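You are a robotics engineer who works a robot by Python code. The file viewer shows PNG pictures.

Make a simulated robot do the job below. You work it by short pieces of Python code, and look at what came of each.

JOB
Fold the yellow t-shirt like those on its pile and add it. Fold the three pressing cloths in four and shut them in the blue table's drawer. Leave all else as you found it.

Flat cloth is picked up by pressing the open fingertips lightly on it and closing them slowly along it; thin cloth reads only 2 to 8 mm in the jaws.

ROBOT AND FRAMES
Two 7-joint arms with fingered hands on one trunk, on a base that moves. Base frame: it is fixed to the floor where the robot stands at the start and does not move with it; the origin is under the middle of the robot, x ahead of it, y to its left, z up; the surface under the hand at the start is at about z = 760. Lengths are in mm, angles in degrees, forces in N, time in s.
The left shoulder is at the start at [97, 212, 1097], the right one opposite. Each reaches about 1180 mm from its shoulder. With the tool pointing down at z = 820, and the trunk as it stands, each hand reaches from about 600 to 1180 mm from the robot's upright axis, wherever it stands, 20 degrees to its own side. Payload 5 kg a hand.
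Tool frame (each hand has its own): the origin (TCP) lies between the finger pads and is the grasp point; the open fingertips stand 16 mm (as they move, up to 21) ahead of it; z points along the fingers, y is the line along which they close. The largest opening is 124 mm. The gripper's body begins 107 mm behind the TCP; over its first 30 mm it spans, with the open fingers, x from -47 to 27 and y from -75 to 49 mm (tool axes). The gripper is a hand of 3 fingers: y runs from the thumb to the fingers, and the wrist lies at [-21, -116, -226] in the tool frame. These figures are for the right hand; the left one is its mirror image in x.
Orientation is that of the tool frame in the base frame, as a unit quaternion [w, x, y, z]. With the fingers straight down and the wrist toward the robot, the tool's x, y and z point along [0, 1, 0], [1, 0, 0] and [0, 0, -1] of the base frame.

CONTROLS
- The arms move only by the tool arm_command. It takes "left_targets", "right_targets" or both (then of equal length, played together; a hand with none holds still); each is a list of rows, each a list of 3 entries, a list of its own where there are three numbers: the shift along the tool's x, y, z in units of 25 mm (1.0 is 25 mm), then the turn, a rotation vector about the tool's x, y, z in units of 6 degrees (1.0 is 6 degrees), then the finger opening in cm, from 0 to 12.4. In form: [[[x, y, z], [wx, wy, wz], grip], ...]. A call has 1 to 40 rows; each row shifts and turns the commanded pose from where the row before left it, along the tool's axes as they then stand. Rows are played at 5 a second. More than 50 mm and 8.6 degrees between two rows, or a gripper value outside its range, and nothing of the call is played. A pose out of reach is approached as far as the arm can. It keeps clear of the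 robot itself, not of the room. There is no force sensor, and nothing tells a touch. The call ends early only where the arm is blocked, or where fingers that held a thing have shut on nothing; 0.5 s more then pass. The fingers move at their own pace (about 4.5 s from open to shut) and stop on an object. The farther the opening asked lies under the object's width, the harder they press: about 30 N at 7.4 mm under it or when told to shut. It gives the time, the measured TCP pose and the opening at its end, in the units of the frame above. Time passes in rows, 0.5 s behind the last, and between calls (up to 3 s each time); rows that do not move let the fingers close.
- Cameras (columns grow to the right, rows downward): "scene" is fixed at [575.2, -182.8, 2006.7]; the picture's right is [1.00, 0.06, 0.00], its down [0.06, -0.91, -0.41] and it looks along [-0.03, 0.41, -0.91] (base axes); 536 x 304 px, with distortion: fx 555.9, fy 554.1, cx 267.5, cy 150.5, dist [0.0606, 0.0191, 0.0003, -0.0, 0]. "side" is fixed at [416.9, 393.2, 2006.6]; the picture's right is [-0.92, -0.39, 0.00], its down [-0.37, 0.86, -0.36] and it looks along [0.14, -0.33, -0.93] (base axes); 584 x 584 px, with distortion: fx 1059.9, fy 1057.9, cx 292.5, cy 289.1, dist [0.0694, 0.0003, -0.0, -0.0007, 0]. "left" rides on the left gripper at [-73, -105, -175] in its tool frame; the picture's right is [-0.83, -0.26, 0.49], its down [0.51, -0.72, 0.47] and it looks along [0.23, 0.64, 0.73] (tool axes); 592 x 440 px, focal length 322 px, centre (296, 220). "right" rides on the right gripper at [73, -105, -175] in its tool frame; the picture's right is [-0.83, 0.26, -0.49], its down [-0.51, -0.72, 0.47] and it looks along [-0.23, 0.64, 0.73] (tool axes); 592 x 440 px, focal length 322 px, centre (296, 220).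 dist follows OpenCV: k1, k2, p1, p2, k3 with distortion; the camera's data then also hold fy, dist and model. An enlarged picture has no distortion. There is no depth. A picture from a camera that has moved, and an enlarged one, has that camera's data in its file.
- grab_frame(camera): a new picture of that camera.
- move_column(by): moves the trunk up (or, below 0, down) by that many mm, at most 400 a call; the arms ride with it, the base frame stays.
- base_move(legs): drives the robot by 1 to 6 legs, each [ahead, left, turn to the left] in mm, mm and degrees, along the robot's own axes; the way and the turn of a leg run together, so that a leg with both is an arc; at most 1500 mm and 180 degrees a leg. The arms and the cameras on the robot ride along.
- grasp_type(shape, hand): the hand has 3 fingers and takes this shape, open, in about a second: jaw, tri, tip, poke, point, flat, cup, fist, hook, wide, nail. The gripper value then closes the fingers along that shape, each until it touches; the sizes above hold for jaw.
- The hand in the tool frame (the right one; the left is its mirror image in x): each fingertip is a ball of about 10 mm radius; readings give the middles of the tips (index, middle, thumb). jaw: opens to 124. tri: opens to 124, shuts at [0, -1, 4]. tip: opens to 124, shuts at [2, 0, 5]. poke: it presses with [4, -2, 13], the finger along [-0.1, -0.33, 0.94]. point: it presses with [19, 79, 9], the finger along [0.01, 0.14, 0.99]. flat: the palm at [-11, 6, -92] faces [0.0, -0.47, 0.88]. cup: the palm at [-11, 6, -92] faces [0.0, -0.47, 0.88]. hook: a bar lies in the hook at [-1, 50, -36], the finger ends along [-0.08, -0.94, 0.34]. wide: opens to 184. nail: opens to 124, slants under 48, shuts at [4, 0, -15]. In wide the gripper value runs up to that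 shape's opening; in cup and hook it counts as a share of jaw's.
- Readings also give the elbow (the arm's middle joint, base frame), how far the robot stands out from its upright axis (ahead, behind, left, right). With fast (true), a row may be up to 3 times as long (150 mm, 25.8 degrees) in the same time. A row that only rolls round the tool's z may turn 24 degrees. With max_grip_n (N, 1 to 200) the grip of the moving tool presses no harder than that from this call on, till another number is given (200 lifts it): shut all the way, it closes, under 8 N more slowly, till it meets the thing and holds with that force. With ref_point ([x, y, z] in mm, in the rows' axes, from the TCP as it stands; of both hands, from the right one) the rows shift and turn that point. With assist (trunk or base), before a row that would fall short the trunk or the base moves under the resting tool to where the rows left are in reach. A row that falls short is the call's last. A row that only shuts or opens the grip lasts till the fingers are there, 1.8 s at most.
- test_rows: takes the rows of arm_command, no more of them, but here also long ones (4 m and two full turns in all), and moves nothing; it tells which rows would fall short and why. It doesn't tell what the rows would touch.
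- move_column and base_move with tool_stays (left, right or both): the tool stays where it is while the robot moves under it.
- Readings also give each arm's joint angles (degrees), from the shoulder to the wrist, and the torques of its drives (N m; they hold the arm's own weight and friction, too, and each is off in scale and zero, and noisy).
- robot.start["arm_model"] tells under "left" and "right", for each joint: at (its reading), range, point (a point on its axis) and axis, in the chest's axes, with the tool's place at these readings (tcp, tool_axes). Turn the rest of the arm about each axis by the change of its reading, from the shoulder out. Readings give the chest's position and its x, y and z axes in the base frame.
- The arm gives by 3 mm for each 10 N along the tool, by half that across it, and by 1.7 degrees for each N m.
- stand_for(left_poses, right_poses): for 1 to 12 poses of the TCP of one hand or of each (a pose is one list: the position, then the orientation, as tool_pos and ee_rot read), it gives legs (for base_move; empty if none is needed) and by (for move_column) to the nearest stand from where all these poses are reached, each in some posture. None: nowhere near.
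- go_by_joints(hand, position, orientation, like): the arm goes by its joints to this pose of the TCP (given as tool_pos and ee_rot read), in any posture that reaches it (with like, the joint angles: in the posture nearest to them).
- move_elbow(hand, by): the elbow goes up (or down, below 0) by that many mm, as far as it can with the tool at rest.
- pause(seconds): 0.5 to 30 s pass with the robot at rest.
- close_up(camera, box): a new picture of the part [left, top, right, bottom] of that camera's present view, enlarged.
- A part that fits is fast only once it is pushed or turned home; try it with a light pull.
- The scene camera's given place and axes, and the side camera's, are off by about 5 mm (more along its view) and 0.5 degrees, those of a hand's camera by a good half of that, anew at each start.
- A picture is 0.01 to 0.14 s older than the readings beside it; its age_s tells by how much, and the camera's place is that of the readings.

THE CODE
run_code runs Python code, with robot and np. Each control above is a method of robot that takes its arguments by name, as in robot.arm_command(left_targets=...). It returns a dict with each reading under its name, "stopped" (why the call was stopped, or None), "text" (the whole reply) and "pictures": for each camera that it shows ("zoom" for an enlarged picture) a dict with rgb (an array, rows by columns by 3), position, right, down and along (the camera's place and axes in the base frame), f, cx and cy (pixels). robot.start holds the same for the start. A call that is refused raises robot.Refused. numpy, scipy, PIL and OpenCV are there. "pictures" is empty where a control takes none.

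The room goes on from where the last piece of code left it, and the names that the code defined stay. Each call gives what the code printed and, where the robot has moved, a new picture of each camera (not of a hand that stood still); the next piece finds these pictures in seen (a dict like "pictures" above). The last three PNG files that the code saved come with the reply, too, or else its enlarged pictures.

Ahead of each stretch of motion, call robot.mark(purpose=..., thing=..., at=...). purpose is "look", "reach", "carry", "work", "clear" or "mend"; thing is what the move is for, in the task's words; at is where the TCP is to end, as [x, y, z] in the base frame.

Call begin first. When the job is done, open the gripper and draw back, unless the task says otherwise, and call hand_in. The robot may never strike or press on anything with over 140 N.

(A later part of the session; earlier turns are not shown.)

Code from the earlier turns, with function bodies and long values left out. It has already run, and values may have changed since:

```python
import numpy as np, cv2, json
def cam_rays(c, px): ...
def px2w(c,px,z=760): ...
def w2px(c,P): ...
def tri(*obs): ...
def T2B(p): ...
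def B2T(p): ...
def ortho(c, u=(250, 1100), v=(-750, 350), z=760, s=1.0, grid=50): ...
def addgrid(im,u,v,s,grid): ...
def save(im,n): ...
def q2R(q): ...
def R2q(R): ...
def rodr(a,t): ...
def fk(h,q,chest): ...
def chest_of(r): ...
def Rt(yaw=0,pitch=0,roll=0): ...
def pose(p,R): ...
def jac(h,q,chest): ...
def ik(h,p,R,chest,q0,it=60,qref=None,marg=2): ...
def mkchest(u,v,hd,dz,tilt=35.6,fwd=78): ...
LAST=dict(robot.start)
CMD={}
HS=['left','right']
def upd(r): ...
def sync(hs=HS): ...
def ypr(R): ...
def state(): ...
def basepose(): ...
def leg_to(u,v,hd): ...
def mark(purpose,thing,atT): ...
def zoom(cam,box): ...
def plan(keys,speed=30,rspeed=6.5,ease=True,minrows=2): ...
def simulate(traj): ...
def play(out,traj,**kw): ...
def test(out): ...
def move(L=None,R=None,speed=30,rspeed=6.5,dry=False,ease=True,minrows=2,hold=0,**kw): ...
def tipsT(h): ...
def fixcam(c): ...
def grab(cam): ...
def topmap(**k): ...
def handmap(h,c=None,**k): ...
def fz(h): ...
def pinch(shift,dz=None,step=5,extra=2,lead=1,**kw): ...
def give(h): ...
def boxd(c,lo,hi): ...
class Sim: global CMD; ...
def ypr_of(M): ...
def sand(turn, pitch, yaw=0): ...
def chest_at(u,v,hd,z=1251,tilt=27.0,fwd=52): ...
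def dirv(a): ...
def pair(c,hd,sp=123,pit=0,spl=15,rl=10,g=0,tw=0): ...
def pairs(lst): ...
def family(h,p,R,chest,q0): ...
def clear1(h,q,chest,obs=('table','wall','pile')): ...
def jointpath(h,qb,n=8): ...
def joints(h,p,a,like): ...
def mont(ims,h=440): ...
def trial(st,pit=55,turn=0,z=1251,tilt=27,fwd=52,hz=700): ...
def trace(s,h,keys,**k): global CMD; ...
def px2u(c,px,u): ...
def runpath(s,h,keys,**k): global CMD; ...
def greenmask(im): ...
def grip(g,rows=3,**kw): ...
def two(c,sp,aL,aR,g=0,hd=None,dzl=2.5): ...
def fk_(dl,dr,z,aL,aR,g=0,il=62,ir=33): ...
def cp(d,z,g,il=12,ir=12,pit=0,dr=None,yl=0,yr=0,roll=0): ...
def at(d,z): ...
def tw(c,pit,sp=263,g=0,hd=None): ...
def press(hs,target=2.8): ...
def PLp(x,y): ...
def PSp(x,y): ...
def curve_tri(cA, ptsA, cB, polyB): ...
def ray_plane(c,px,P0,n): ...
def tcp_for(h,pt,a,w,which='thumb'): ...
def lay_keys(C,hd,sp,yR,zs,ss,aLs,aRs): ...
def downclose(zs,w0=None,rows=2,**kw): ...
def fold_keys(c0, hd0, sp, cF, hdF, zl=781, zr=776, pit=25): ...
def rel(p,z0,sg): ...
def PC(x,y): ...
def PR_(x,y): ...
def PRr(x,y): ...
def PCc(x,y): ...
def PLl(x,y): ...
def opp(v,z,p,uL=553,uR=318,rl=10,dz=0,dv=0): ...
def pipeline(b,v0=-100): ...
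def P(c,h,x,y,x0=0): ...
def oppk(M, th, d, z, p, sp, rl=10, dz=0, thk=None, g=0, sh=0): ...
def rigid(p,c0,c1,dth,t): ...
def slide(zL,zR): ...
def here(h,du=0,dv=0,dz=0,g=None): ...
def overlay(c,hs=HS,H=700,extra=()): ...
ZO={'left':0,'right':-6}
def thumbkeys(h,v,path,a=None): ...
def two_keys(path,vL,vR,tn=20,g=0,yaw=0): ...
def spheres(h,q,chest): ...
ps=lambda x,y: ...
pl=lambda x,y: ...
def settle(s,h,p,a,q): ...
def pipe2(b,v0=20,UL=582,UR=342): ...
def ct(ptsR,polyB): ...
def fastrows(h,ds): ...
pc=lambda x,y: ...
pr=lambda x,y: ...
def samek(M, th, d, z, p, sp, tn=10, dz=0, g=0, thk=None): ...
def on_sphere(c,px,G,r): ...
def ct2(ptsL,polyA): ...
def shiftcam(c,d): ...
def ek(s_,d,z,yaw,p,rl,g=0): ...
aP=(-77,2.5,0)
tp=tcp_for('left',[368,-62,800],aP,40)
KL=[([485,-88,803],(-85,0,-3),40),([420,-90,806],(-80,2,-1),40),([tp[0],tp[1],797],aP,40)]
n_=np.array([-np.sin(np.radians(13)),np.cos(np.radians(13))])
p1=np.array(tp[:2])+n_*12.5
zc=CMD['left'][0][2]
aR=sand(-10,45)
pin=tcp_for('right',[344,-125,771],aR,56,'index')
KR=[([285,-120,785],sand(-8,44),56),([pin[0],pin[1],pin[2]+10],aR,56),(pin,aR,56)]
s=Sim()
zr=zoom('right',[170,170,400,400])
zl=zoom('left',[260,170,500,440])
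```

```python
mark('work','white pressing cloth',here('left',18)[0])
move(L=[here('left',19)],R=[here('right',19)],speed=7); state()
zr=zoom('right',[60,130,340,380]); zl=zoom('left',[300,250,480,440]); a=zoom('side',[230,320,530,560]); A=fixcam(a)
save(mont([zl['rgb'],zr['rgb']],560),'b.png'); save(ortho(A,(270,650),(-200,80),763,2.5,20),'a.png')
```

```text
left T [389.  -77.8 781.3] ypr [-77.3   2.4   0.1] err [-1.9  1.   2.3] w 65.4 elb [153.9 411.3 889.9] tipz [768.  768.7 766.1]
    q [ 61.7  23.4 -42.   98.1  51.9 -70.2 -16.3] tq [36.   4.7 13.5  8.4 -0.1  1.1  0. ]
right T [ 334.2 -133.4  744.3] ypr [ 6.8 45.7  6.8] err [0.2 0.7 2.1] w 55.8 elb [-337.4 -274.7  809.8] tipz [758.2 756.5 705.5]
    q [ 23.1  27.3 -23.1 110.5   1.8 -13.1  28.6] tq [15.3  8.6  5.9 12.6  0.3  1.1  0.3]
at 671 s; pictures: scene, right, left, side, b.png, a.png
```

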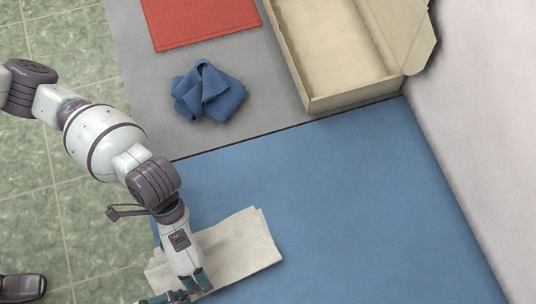

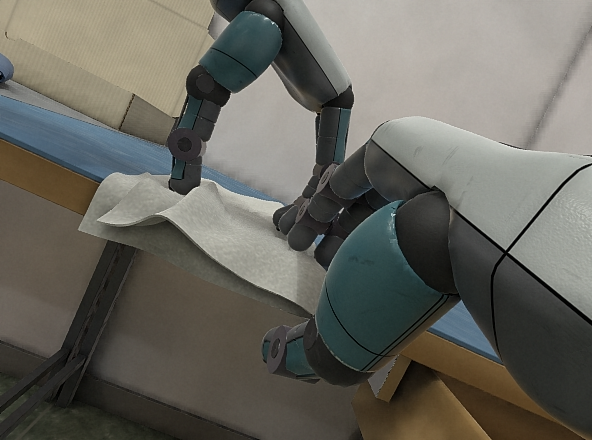

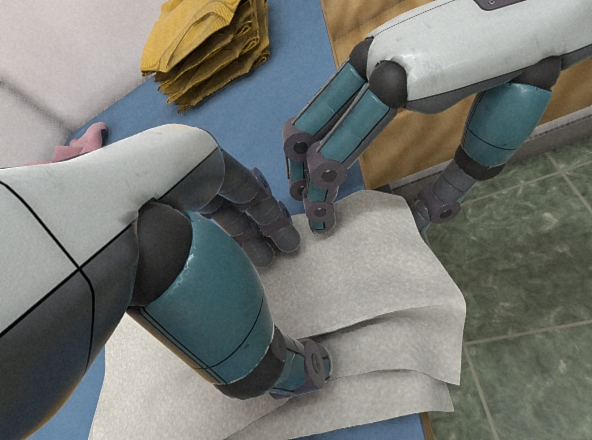

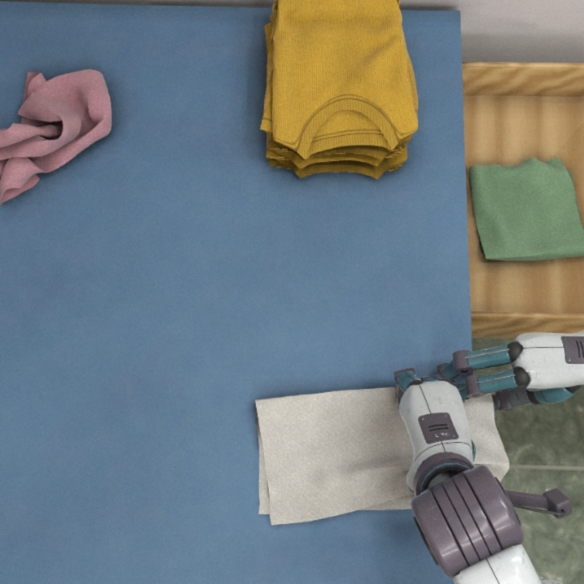

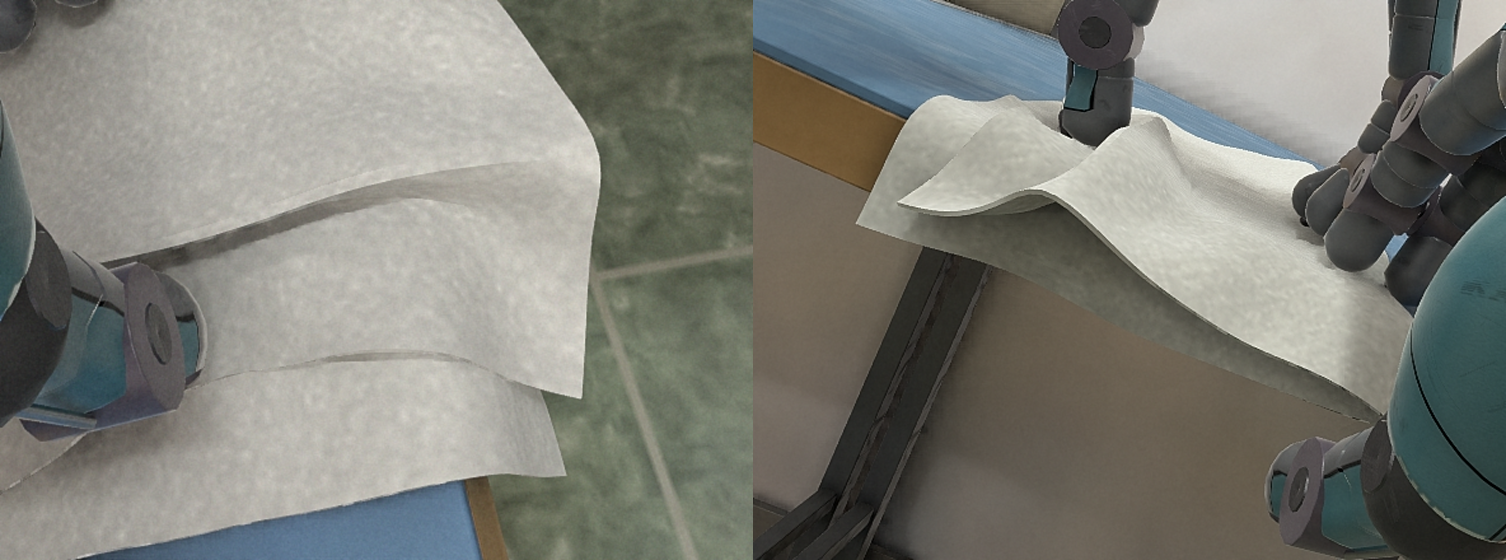

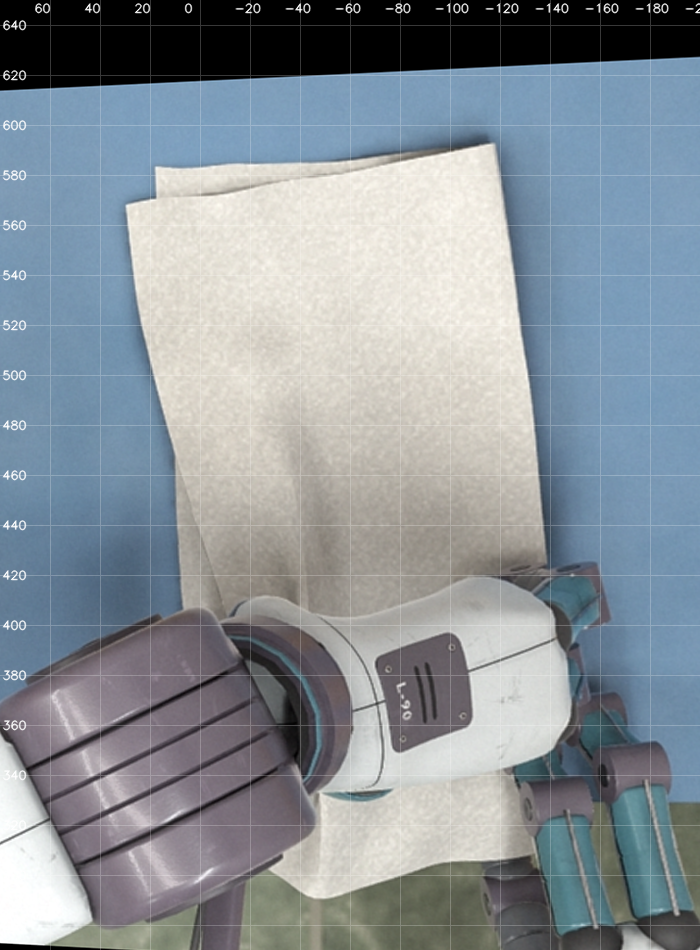

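```python
w1=int(zl['rgb'].shape[1]*560/zl['rgb'].shape[0]); zr_=shiftcam(zr,[0,-4,6])
pl=lambda x,y:(zl,P(zl,560,x,y)); pr=lambda x,y:(zr_,P(zr,560,x,y,w1))
for n,o in [('top corner',[pl(581,398),pr(899,204)]),('crest',[pl(600,165),pr(1045,190)]),('low corner',[pl(566,476),pr(856,224)])]:
    X,e=tri(*o); print(n,B2T(X),e)
for x in curve_tri(zl,[P(zl,560,*p) for p in [(585,330),(590,260),(597,200),(560,90)]],zr_,[P(zr,560,*p,w1) for p in [(899,204),(950,212),(1000,200),(1045,190),(1090,225),(1150,285),(1230,335)]]): print(x)
print(ray_plane(zr_,[P(zr,560,*p,w1) for p in [(920,246),(1000,272),(1100,315),(1250,372)]],[313,0,0],np.array([1,0,0.])))
```

```text
top corner [312.6 -13.7 743.8] [0.7, 0.7]
crest [295.5 -47.8 765.4] [1.9, 1.9]
low corner [320.4  -2.8 731.9] [0.5, 0.5]
(array([307.5, -23.2, 747.5]), [0.1, 0.1])
(array([302.4, -33.4, 753.1]), [0.1, 0.1])
(array([297.5, -41.6, 759.8]), [0.1, 0.1])
(array([296.8, -62.3, 762.4]), [0.1, 0.1])
[[ 313.   -22.8  736.2]
 [ 313.   -42.9  738.1]
 [ 313.   -69.8  738.1]
 [ 313.  -110.9  739.8]]
at 671 s; pictures: none, as the robot has not moved
```

```python
aL=sand(24,48)
pre=tcp_for('left',[272,-40,746],aL,34)
KL=[([385,-68,812],(-72,4,-2),34),([315,-10,835],(-40,24,-12),34),(pre,aL,34)]
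s=Sim(); s.move(L=KL,name='round'); s.move(L=[(tcp_for('left',[303,-40,749],aL,34),aL,34),(tcp_for('left',[310,-32,766],aL,20),aL,20)],name='in')
mark('mend','white pressing cloth',tcp_for('left',[310,-32,766],aL,20))
move(L=KL,speed=[16,30,24],rspeed=7); state(); print(tipsT('left'))
zr=zoom('right',[20,130,300,380]); zl=zoom('left',[230,180,480,400]); a=zoom('side',[430,400,584,560]); A=fixcam(a)
save(mont([zl['rgb'],zr['rgb']],560),'b.png'); save(overlay(A,H=600),'a.png')
```

```text
round 14 rows | l-table:60(mcp,0), r-table:44(hand,0), r-dfront:35(wrist,0), r-dleft:45(wrist,0), L-R:39(cam/cam,13)
     left err 0.2 lim (np.float64(8.0), 2) q [  3. -15. -13. 116. -39.  -8.  35.] elb [-343.  247.  807.]
in 4 rows | l-table:60(mcp,3), r-table:44(hand,0), r-dfront:35(wrist,0), r-dleft:45(wrist,0), L-R:24(cam/cam,1)
     left err 0.3 lim (np.float64(9.0), 2) q [  8. -12. -13. 116. -36. -13.  36.] elb [-304.  265.  790.]
left T [286.4 -38.2 768.3] ypr [-18.3  50.6 -15.8] err [-1.3  0.4  0.1] w 33.0 elb [-164.6  451.8  778.9] tipz [778.  770.6 734.4]
    q [ 18.7  16.7 -39.5 116.2 -68.8 -42.2  89.6] tq [11.1  1.1  4.4 12.2 -1.   0.6  0.3]
right T [ 334.9 -133.4  744.2] ypr [ 7.  45.7  6.9] err [0.9 0.8 2. ] w 55.8 elb [-336.9 -276.   811. ] tipz [758.2 756.4 705.3]
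    q [ 23.2  27.4 -23.2 110.5   1.8 -13.1  28.6] tq [13.7  8.6  5.3 11.7  0.2  1.1  0.1]
[[304.3 -48.3 788. ]
 [311.7 -26.2 780.6]
 [270.8 -39.6 744.4]]
at 676 s; pictures: scene, left, side, b.png, a.png
```

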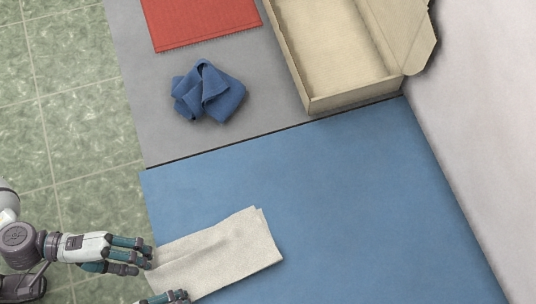

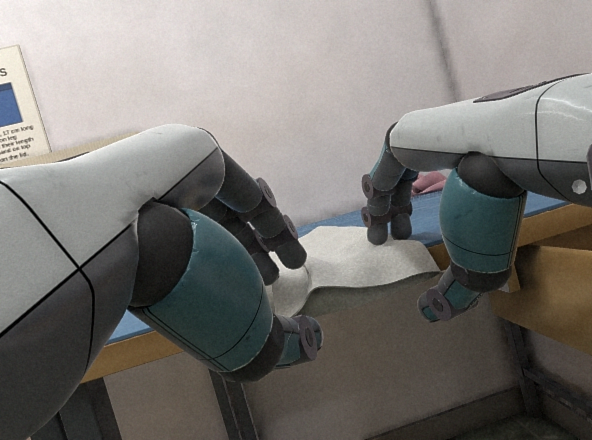

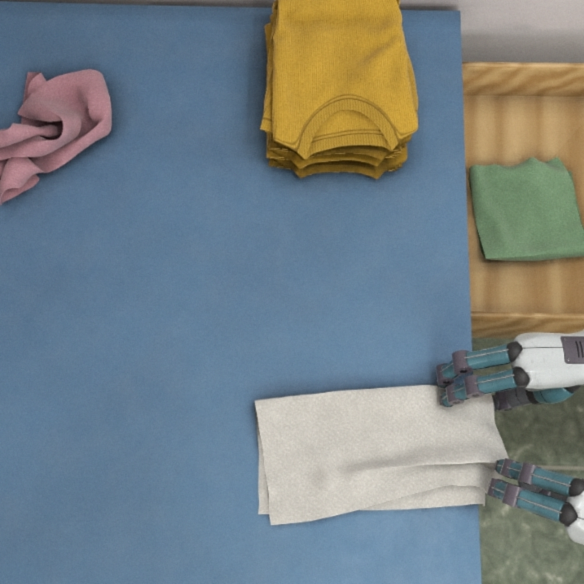

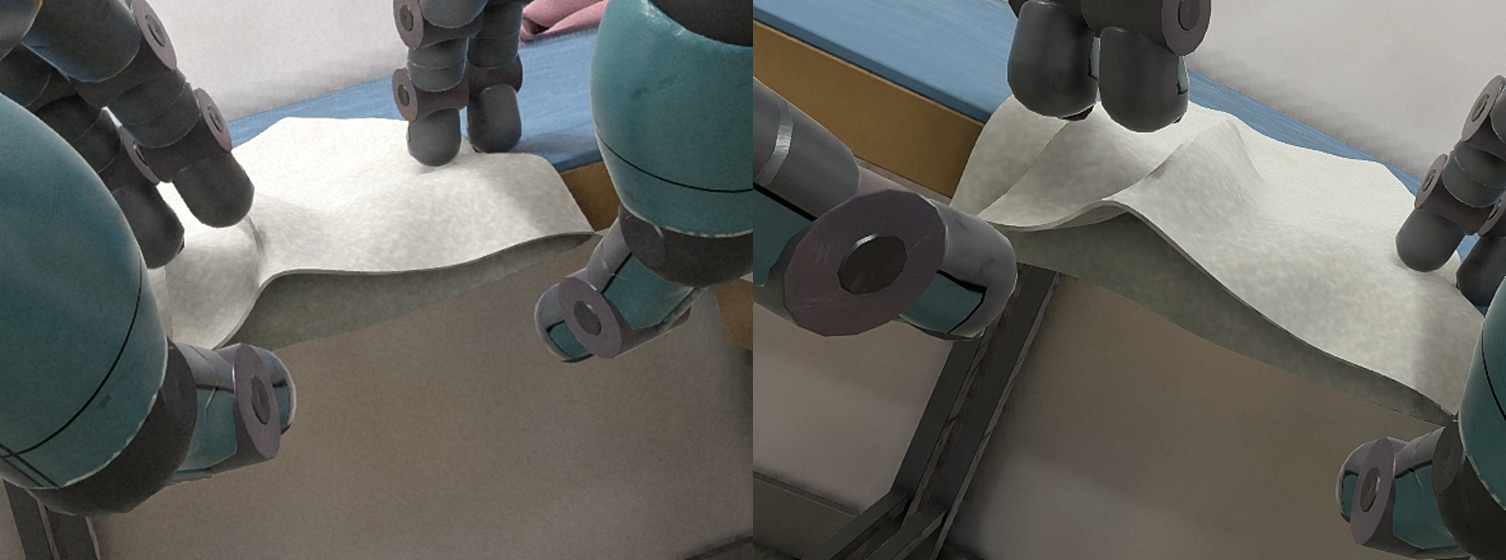

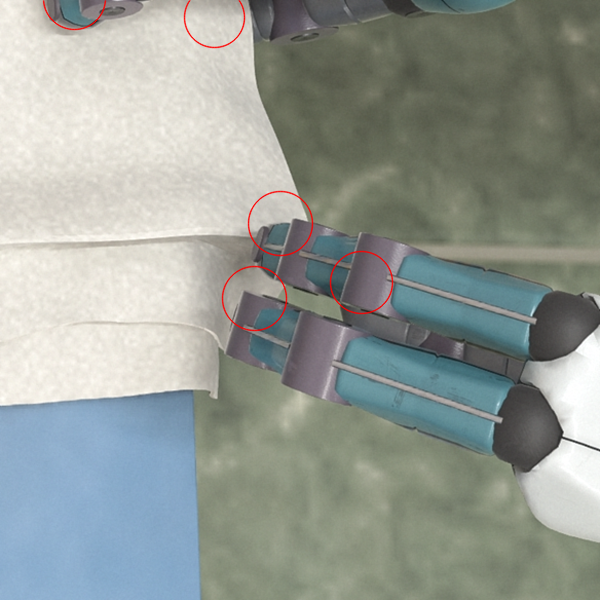

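```python
aL=sand(30,48)
KL=[(tcp_for('left',p,aL,w),aL,w) for p,w in [([282,-52,747],38),([304,-52,748],38),([308,-44,762],32),([311,-38,772],24)]]
s=Sim(); s.move(L=KL,name='in',speed=[8,8,5,5],rspeed=4)
move(L=KL,speed=[8,8,5,5],rspeed=4); state(); print(tipsT('left'))
zr=zoom('right',[20,130,300,380]); zl=zoom('left',[230,180,480,400]); a=zoom('side',[430,400,584,560]); A=fixcam(a)
save(mont([zl['rgb'],zr['rgb']],560),'b.png'); save(overlay(A,H=600),'a.png')
```

```text
in 12 rows | l-table:56(mcp,8), r-table:44(hand,0), r-dfront:35(wrist,0), r-dleft:45(wrist,0), L-R:30(cam/cam,5)
     left err 0.2 lim (np.float64(28.0), 4) q [ 23.  20. -38. 116. -62. -37.  92.] elb [-123.  470.  786.]
left T [321.7 -36.1 790.2] ypr [-22.8  52.2 -19.5] err [-1.7  0.1 -0.2] w 24.0 elb [-125.6  468.7  784.9] tipz [796.3 789.4 762.6]
    q [ 22.7  20.  -37.8 116.3 -62.  -37.7  91.7] tq [13.6  3.   6.5 12.8 -0.9  0.6  0.2]
right T [ 334.9 -133.4  744.1] ypr [ 6.9 45.7  6.9] err [0.9 0.8 1.9] w 55.8 elb [-336.9 -276.1  809.9] tipz [758.1 756.3 705.3]
    q [ 23.2  27.4 -23.1 110.6   1.8 -13.1  28.6] tq [14.   8.5  5.2 11.1  0.2  1.   0.2]
[[335.4 -46.3 806.3]
 [346.3 -25.3 799.4]
 [309.2 -37.6 772.6]]
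at 679 s; pictures: scene, left, side, b.png, a.png
```

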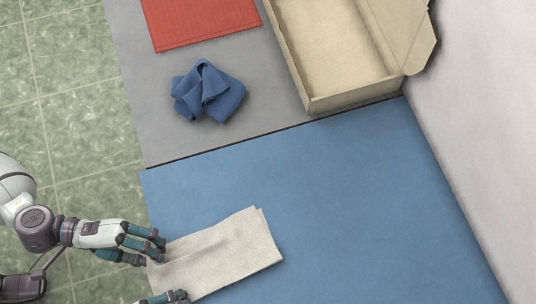

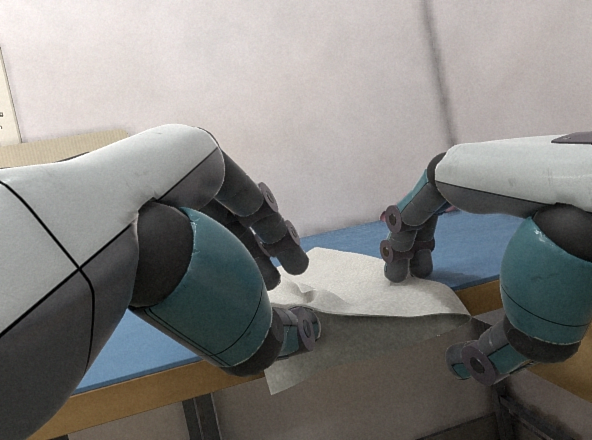

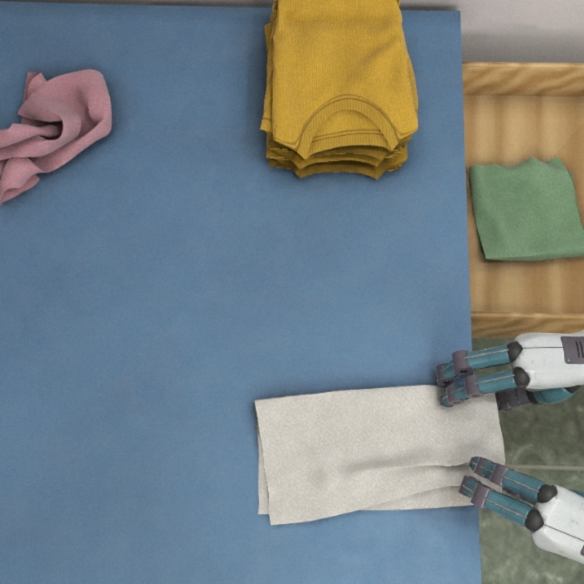

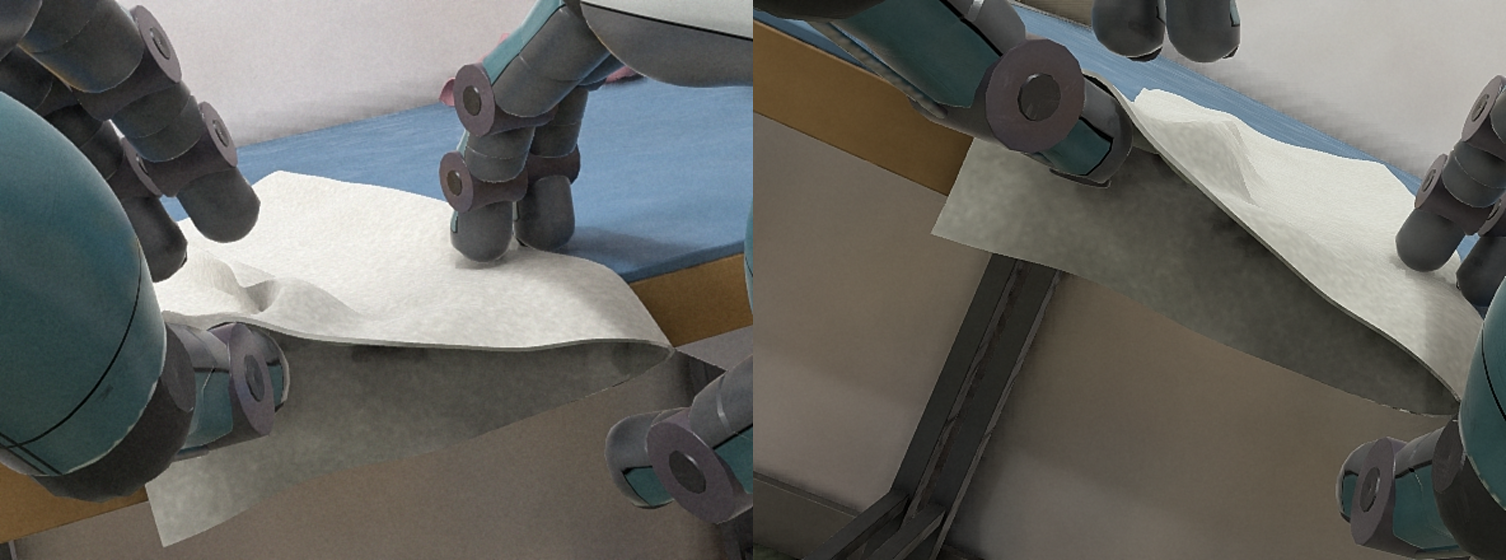

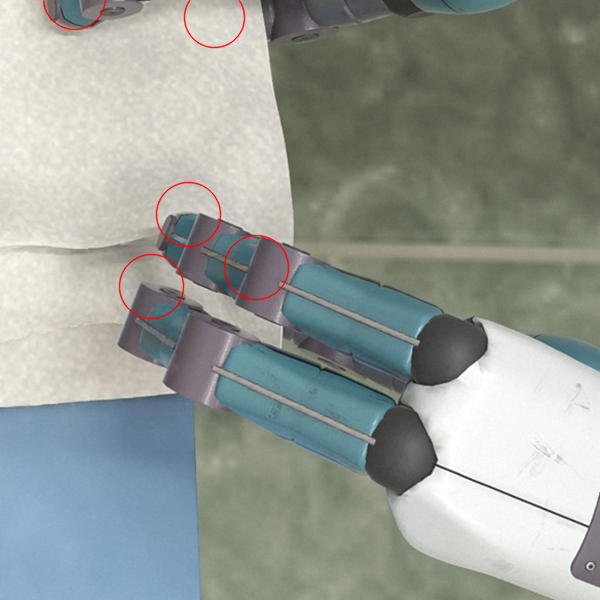

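```python
move(L=[(tcp_for('left',[314,-42,774],aL,0),aL,0)],speed=3.5,hold=2,max_grip_n=15); print(np.array(LAST['left_fingertips']),tipsT('left'))
p0=B2T(CMD['left'][0])
KL=[(list(p0+[4,4,26]),sand(30,46),0),(list(p0+[-1,15,14]),sand(30,50),0)]
move(L=KL,speed=9); state()
zr=zoom('right',[20,100,320,380]); zl=zoom('left',[230,180,480,400]); a=zoom('side',[230,320,530,560]); A=fixcam(a)
save(mont([zl['rgb'],zr['rgb']],560),'b.png'); save(ortho(A,(270,650),(-200,80),763,2.5,20),'a.png')
```

```text
[[ -8.6   2.7   4.9]
 [ 15.4   2.6   4.3]
 [  1.1 -11.9   5. ]] [[319.2 -49.2 785.3]
 [327.5 -28.1 777.6]
 [313.1 -40.9 771.2]]
left T [316.3 -25.  797. ] ypr [-23.8  53.9 -19. ] err [-1.2  0.2 -0.5] w 0.0 elb [-135.3  479.   787.1] tipz [788.2 781.6 775.5]
    q [ 20.9  20.8 -36.7 117.5 -64.9 -36.   93.6] tq [12.3  3.8  6.  13.7 -1.   0.4  0.1]
right T [ 335.1 -133.2  743.8] ypr [ 6.9 45.7  6.9] err [1.  0.9 1.6] w 56.1 elb [-336.9 -276.1  809.9] tipz [757.8 756.  705. ]
    q [ 23.2  27.4 -23.2 110.5   1.8 -13.1  28.6] tq [14.5 10.3  5.5 12.1  0.2  0.9  0.2]
at 683 s; pictures: scene, left, side, b.png, a.png
```

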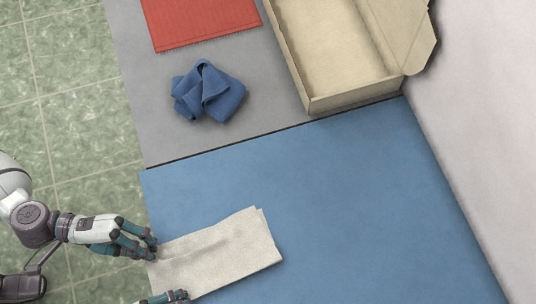

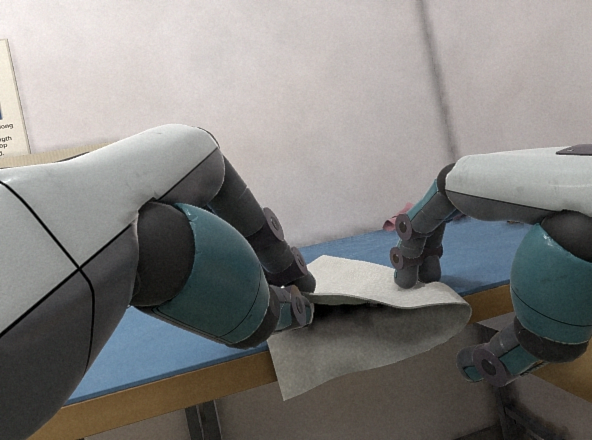

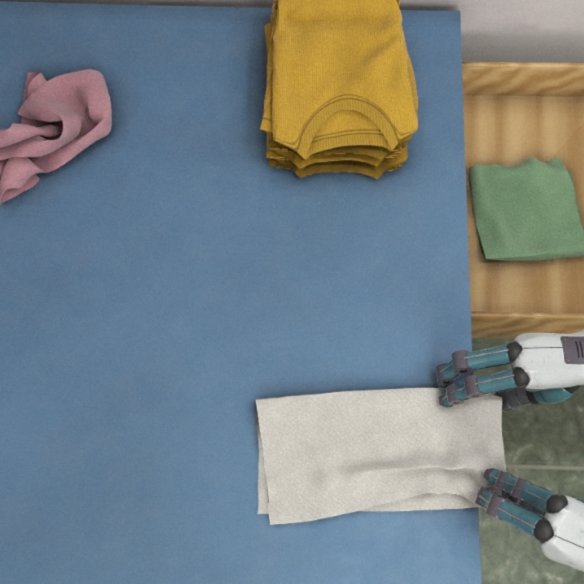

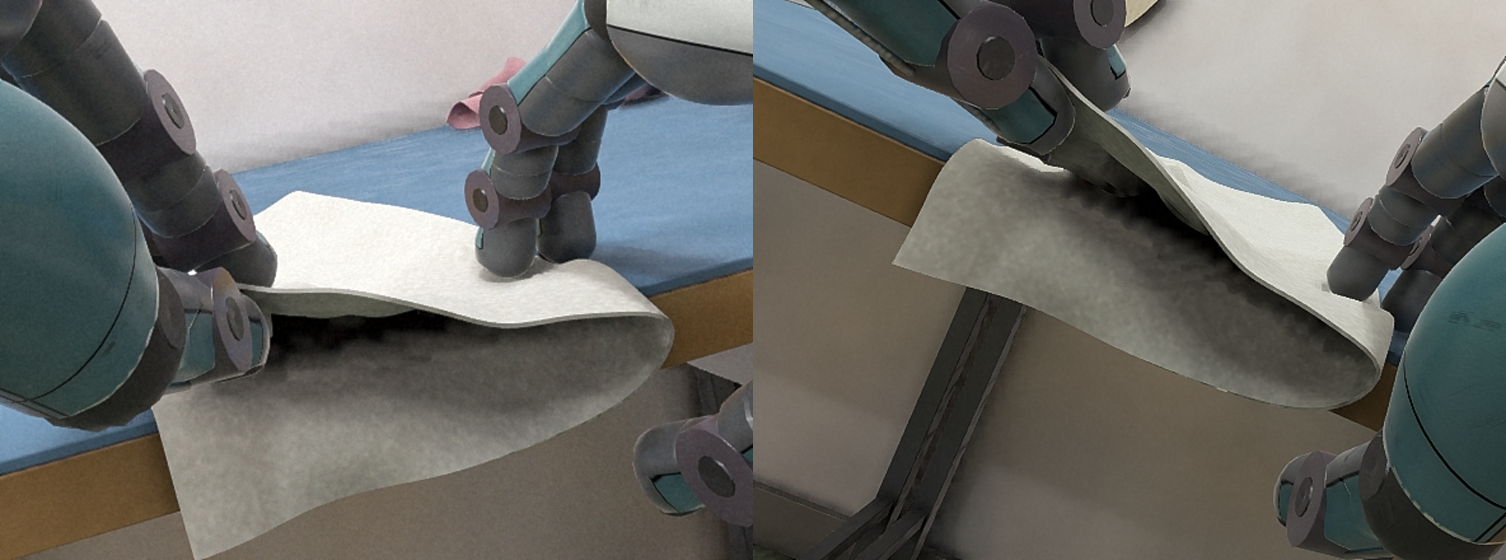

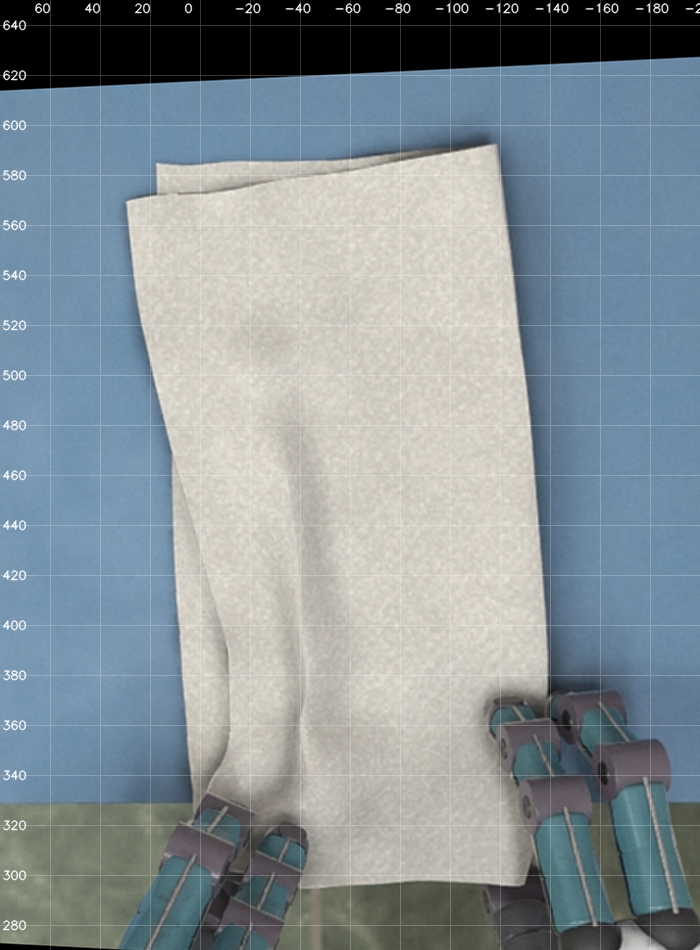

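```python
KL=[([322,-36,825],sand(30,44),0),([334,-50,848],sand(30,38),0),([320,-30,818],sand(30,46),0),([313,-21,784],sand(28,52),0)]
s=Sim(); s.move(L=KL,name='peel',speed=12)
move(L=KL,speed=12); state()
zr=zoom('right',[20,100,320,380]); zl=zoom('left',[230,180,480,400]); a=zoom('side',[230,320,530,560]); A=fixcam(a)
save(mont([zl['rgb'],zr['rgb']],560),'b.png'); save(ortho(A,(270,650),(-200,80),763,2.5,20),'a.png')
```

```text
peel 13 rows | r-table:43(hand,0), r-dfront:34(wrist,0), r-dleft:44(wrist,0), L-R:54(cam/cam,12)
     left err 0.2 lim (np.float64(20.0), 4) q [ 19.  19. -35. 116. -72. -35.  96.] elb [-157.  469.  783.]
left T [312.1 -20.9 783.3] ypr [-22.4  55.4 -17. ] err [-0.9  0.1 -0.7] w 0.0 elb [-157.   468.2  782.9] tipz [774.3 768.5 761.7]
    q [ 18.7  18.7 -35.6 115.7 -72.6 -35.1  96.6] tq [12.4  4.   5.9 12.6 -1.   0.2  0.3]
right T [ 334.9 -133.8  743.6] ypr [ 6.9 45.7  6.9] err [0.8 0.4 1.4] w 56.4 elb [-336.9 -276.1  809.9] tipz [757.6 755.3 704.8]
    q [ 23.2  27.4 -23.1 110.5   1.8 -13.2  28.6] tq [14.9  9.   4.7 12.3  0.3  1.1  0.3]
at 687 s; pictures: scene, left, side, b.png, a.png
```

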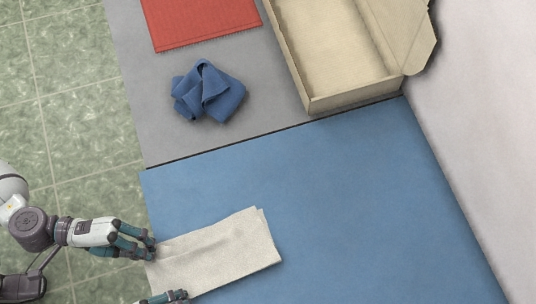

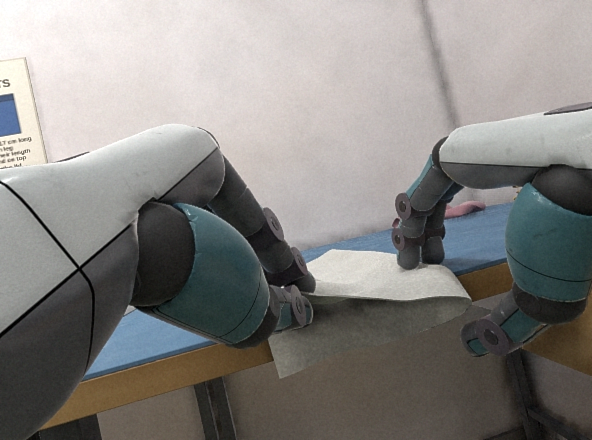

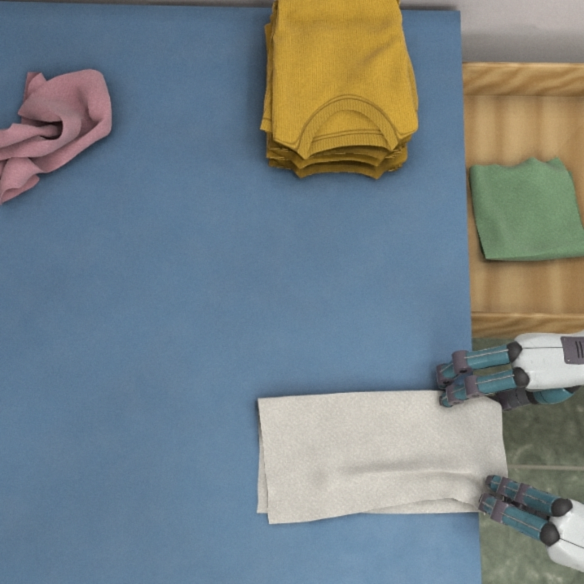

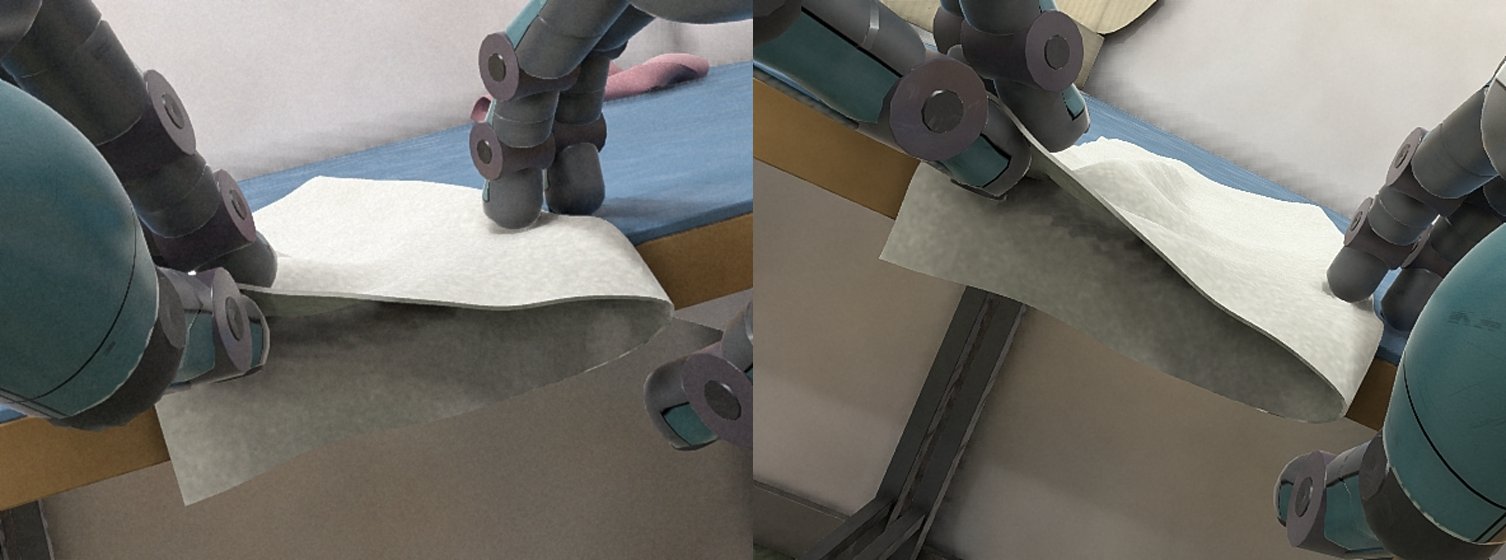

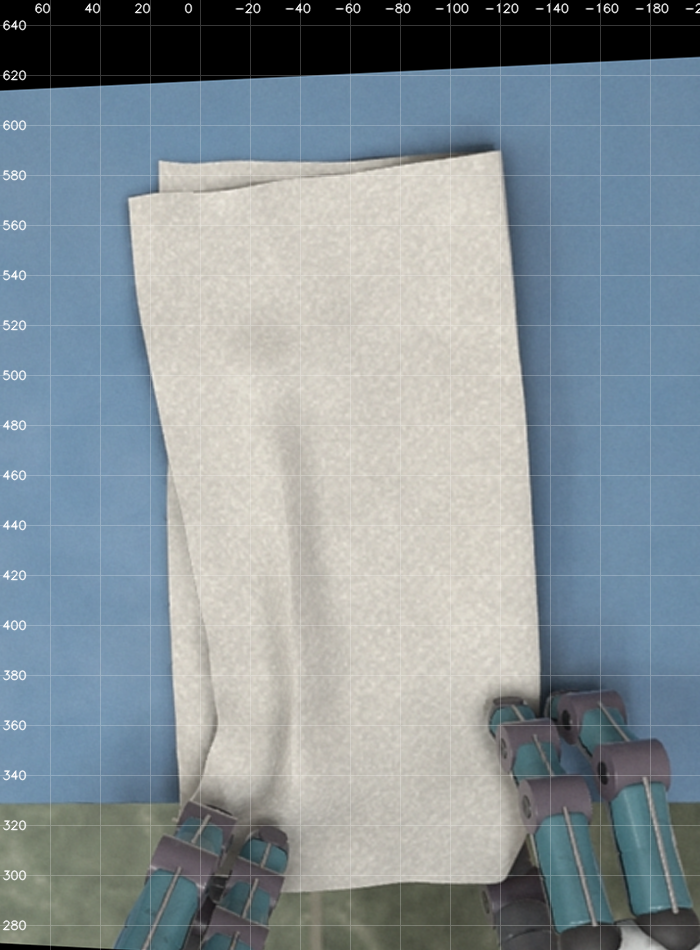

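```python
AS={'left':sand(22,48),'right':sand(-17,46)}; VT={'left':-20,'right':-116}
def tk(h,u,v,z,w,a=None): a=a or AS[h]; return (tcp_for(h,[u,v,z+ZO[h]+1],a,w),a,w)
KL=[tk('left',296,-20,764,24,sand(26,51)),tk('left',280,-20,750,50),tk('left',283,-20,722,72),tk('left',300,-20,716,72)]
KR=[tk('right',308,-132,724,60,sand(-11,45)),tk('right',304,-126,722,66,sand(-14,46)),tk('right',302,-118,719,68),tk('right',305,-116,718,68)]
path=[(323,717),(325,725),(320,731),(318,741)]
KL+=[tk('left',u,-20,z,72) for u,z in path]; KR+=[tk('right',u,-116,z,68) for u,z in path]
sp=[3,5,7,10,12,5,4,5]
s=Sim(); s.move(L=KL,R=KR,name='scoop',speed=sp)
mark('reach','white pressing cloth',KL[-1][0])
move(L=KL,R=KR,speed=sp); state()
for h in HS: print(h,tipsT(h))
zl=zoom('left',[220,200,480,420]); zr=zoom('right',[60,180,372,420]); save(mont([zl['rgb'],zr['rgb']],560),'a.png')
```

```text
scoop 19 rows | l-table:28(mcp,13), r-table:29(mcp,13), r-dfront:25(wrist,10), r-dleft:35(wrist,11), L-R:38(cam/cam,18)
     left err 0.2 lim (np.float64(26.0), 4) q [ 23.  17. -35. 115. -61. -41.  84.] elb [-131.  448.  778.]
     right err 0.2 lim (np.float64(33.0), 4) q [ 28.  32. -28. 110.   8. -11.  32.] elb [-313. -318.  830.]
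left T [344.6 -18.9 777.7] ypr [-16.8  50.2 -14.4] err [-1.7 -0.2 -0.7] w 69.6 elb [-132.9  447.8  777.9] tipz [800.6 793.9 729.8]
    q [ 22.4  17.  -35.3 114.8 -61.5 -40.8  84.4] tq [13.9  2.4  5.9 12.8 -1.2  0.7  0.3]
right T [ 347.4 -116.1  769.7] ypr [12.3 47.4 11.7] err [ 1.2  0.9 -0.3] w 66.9 elb [-311.7 -316.   828. ] tipz [788.8 784.9 724.7]
    q [ 28.1  31.9 -27.8 110.2   8.5 -10.7  32. ] tq [19.3 10.5  8.1 13.8  0.2  2.3  0.2]
left [[376.6 -27.4 810.6]
 [383.6  -6.  803.9]
 [316.7 -20.9 739.8]]
right [[ 378.6 -106.3  798.8]
 [ 385.1 -129.9  794.9]
 [ 318.5 -115.6  734.7]]
at 691 s; pictures: scene, right, left, side, a.png
```

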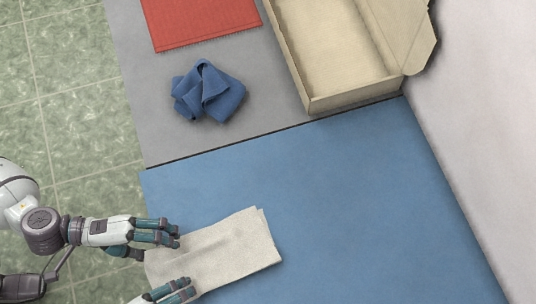

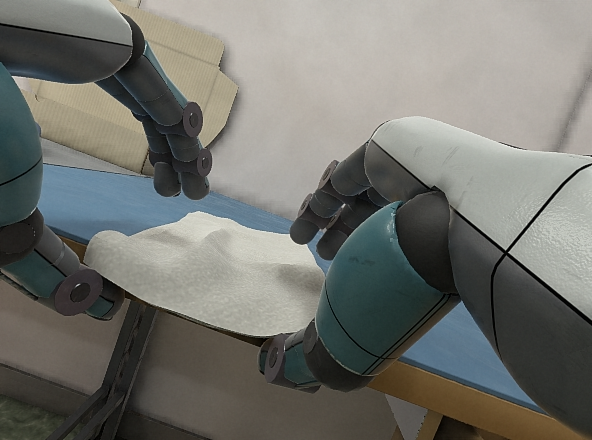

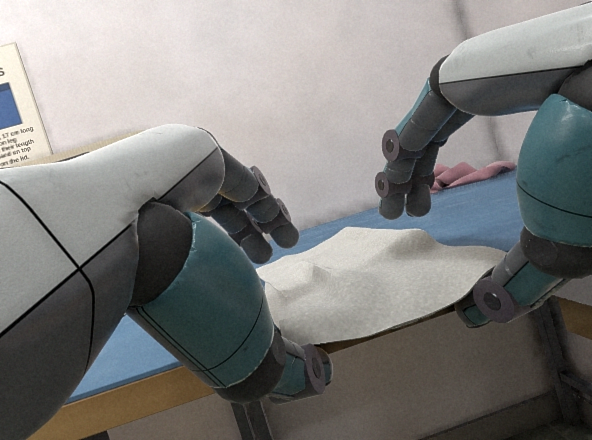

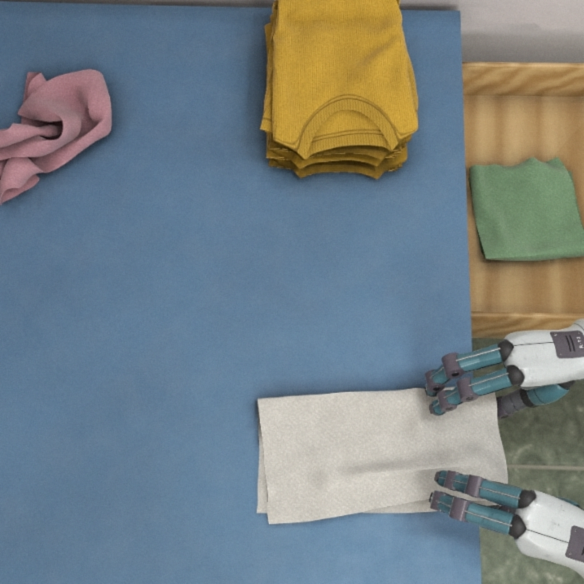

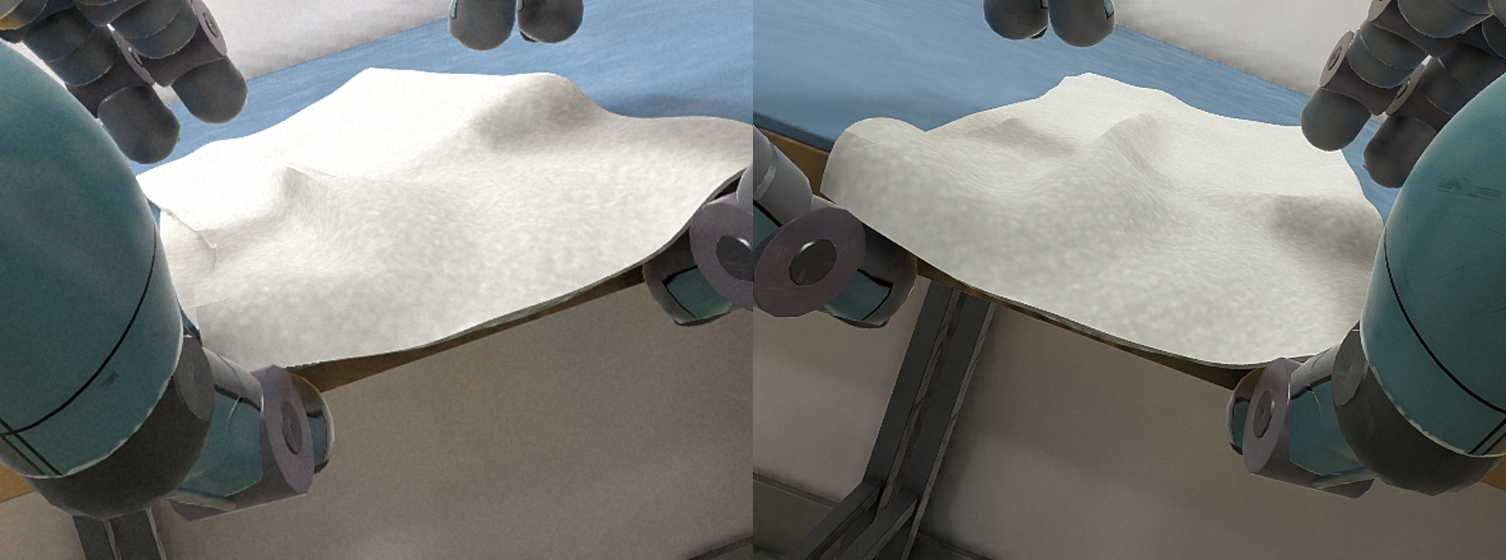

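```python
path=[(313,752,54),(312,763,40),(319,768,28)]
KL=[tk('left',u+1,-20,z,w) for u,z,w in path]; KR=[tk('right',u-1,-116,z,w) for u,z,w in path]
move(L=KL,R=KR,speed=[5,5,4]); state()
for h in HS: print(h,tipsT(h))
zl=zoom('left',[220,180,480,400]); zr=zoom('right',[60,170,372,400]); save(mont([zl['rgb'],zr['rgb']],560),'a.png')
a=zoom('side',[420,370,584,550]); A=fixcam(a); b=zoom('scene',[110,210,210,304]); B=fixcam(b)
save(np.hstack([overlay(A,H=600),overlay(B,H=600)]),'b.png')
```

```text
left T [331.7 -19.2 788.3] ypr [-16.8  50.2 -14.4] err [-1.9 -0.5 -0.7] w 32.1 elb [-141.6  449.2  778.1] tipz [794.5 789.8 757.9]
    q [ 21.4  16.9 -35.7 117.  -61.1 -41.8  82.7] tq [13.3  2.4  5.  13.1 -1.1  0.8  0.3]
right T [ 333.3 -116.6  782.4] ypr [12.3 47.3 11.8] err [ 1.   0.4 -0.2] w 30.0 elb [-325.3 -319.5  830.8] tipz [787.3 784.2 754.4]
    q [ 26.5  32.9 -26.7 113.1   8.6 -11.9  32.2] tq [18.8 10.5  8.3 14.   0.1  2.4  0.2]
left [[349.1 -29.4 804.5]
 [355.3  -6.2 799.8]
 [317.3 -20.  767.9]]
right [[ 348.8 -108.5  797.3]
 [ 355.2 -129.8  794.2]
 [ 319.7 -115.3  764.4]]
at 693 s; pictures: scene, right, left, side, a.png, b.png
```

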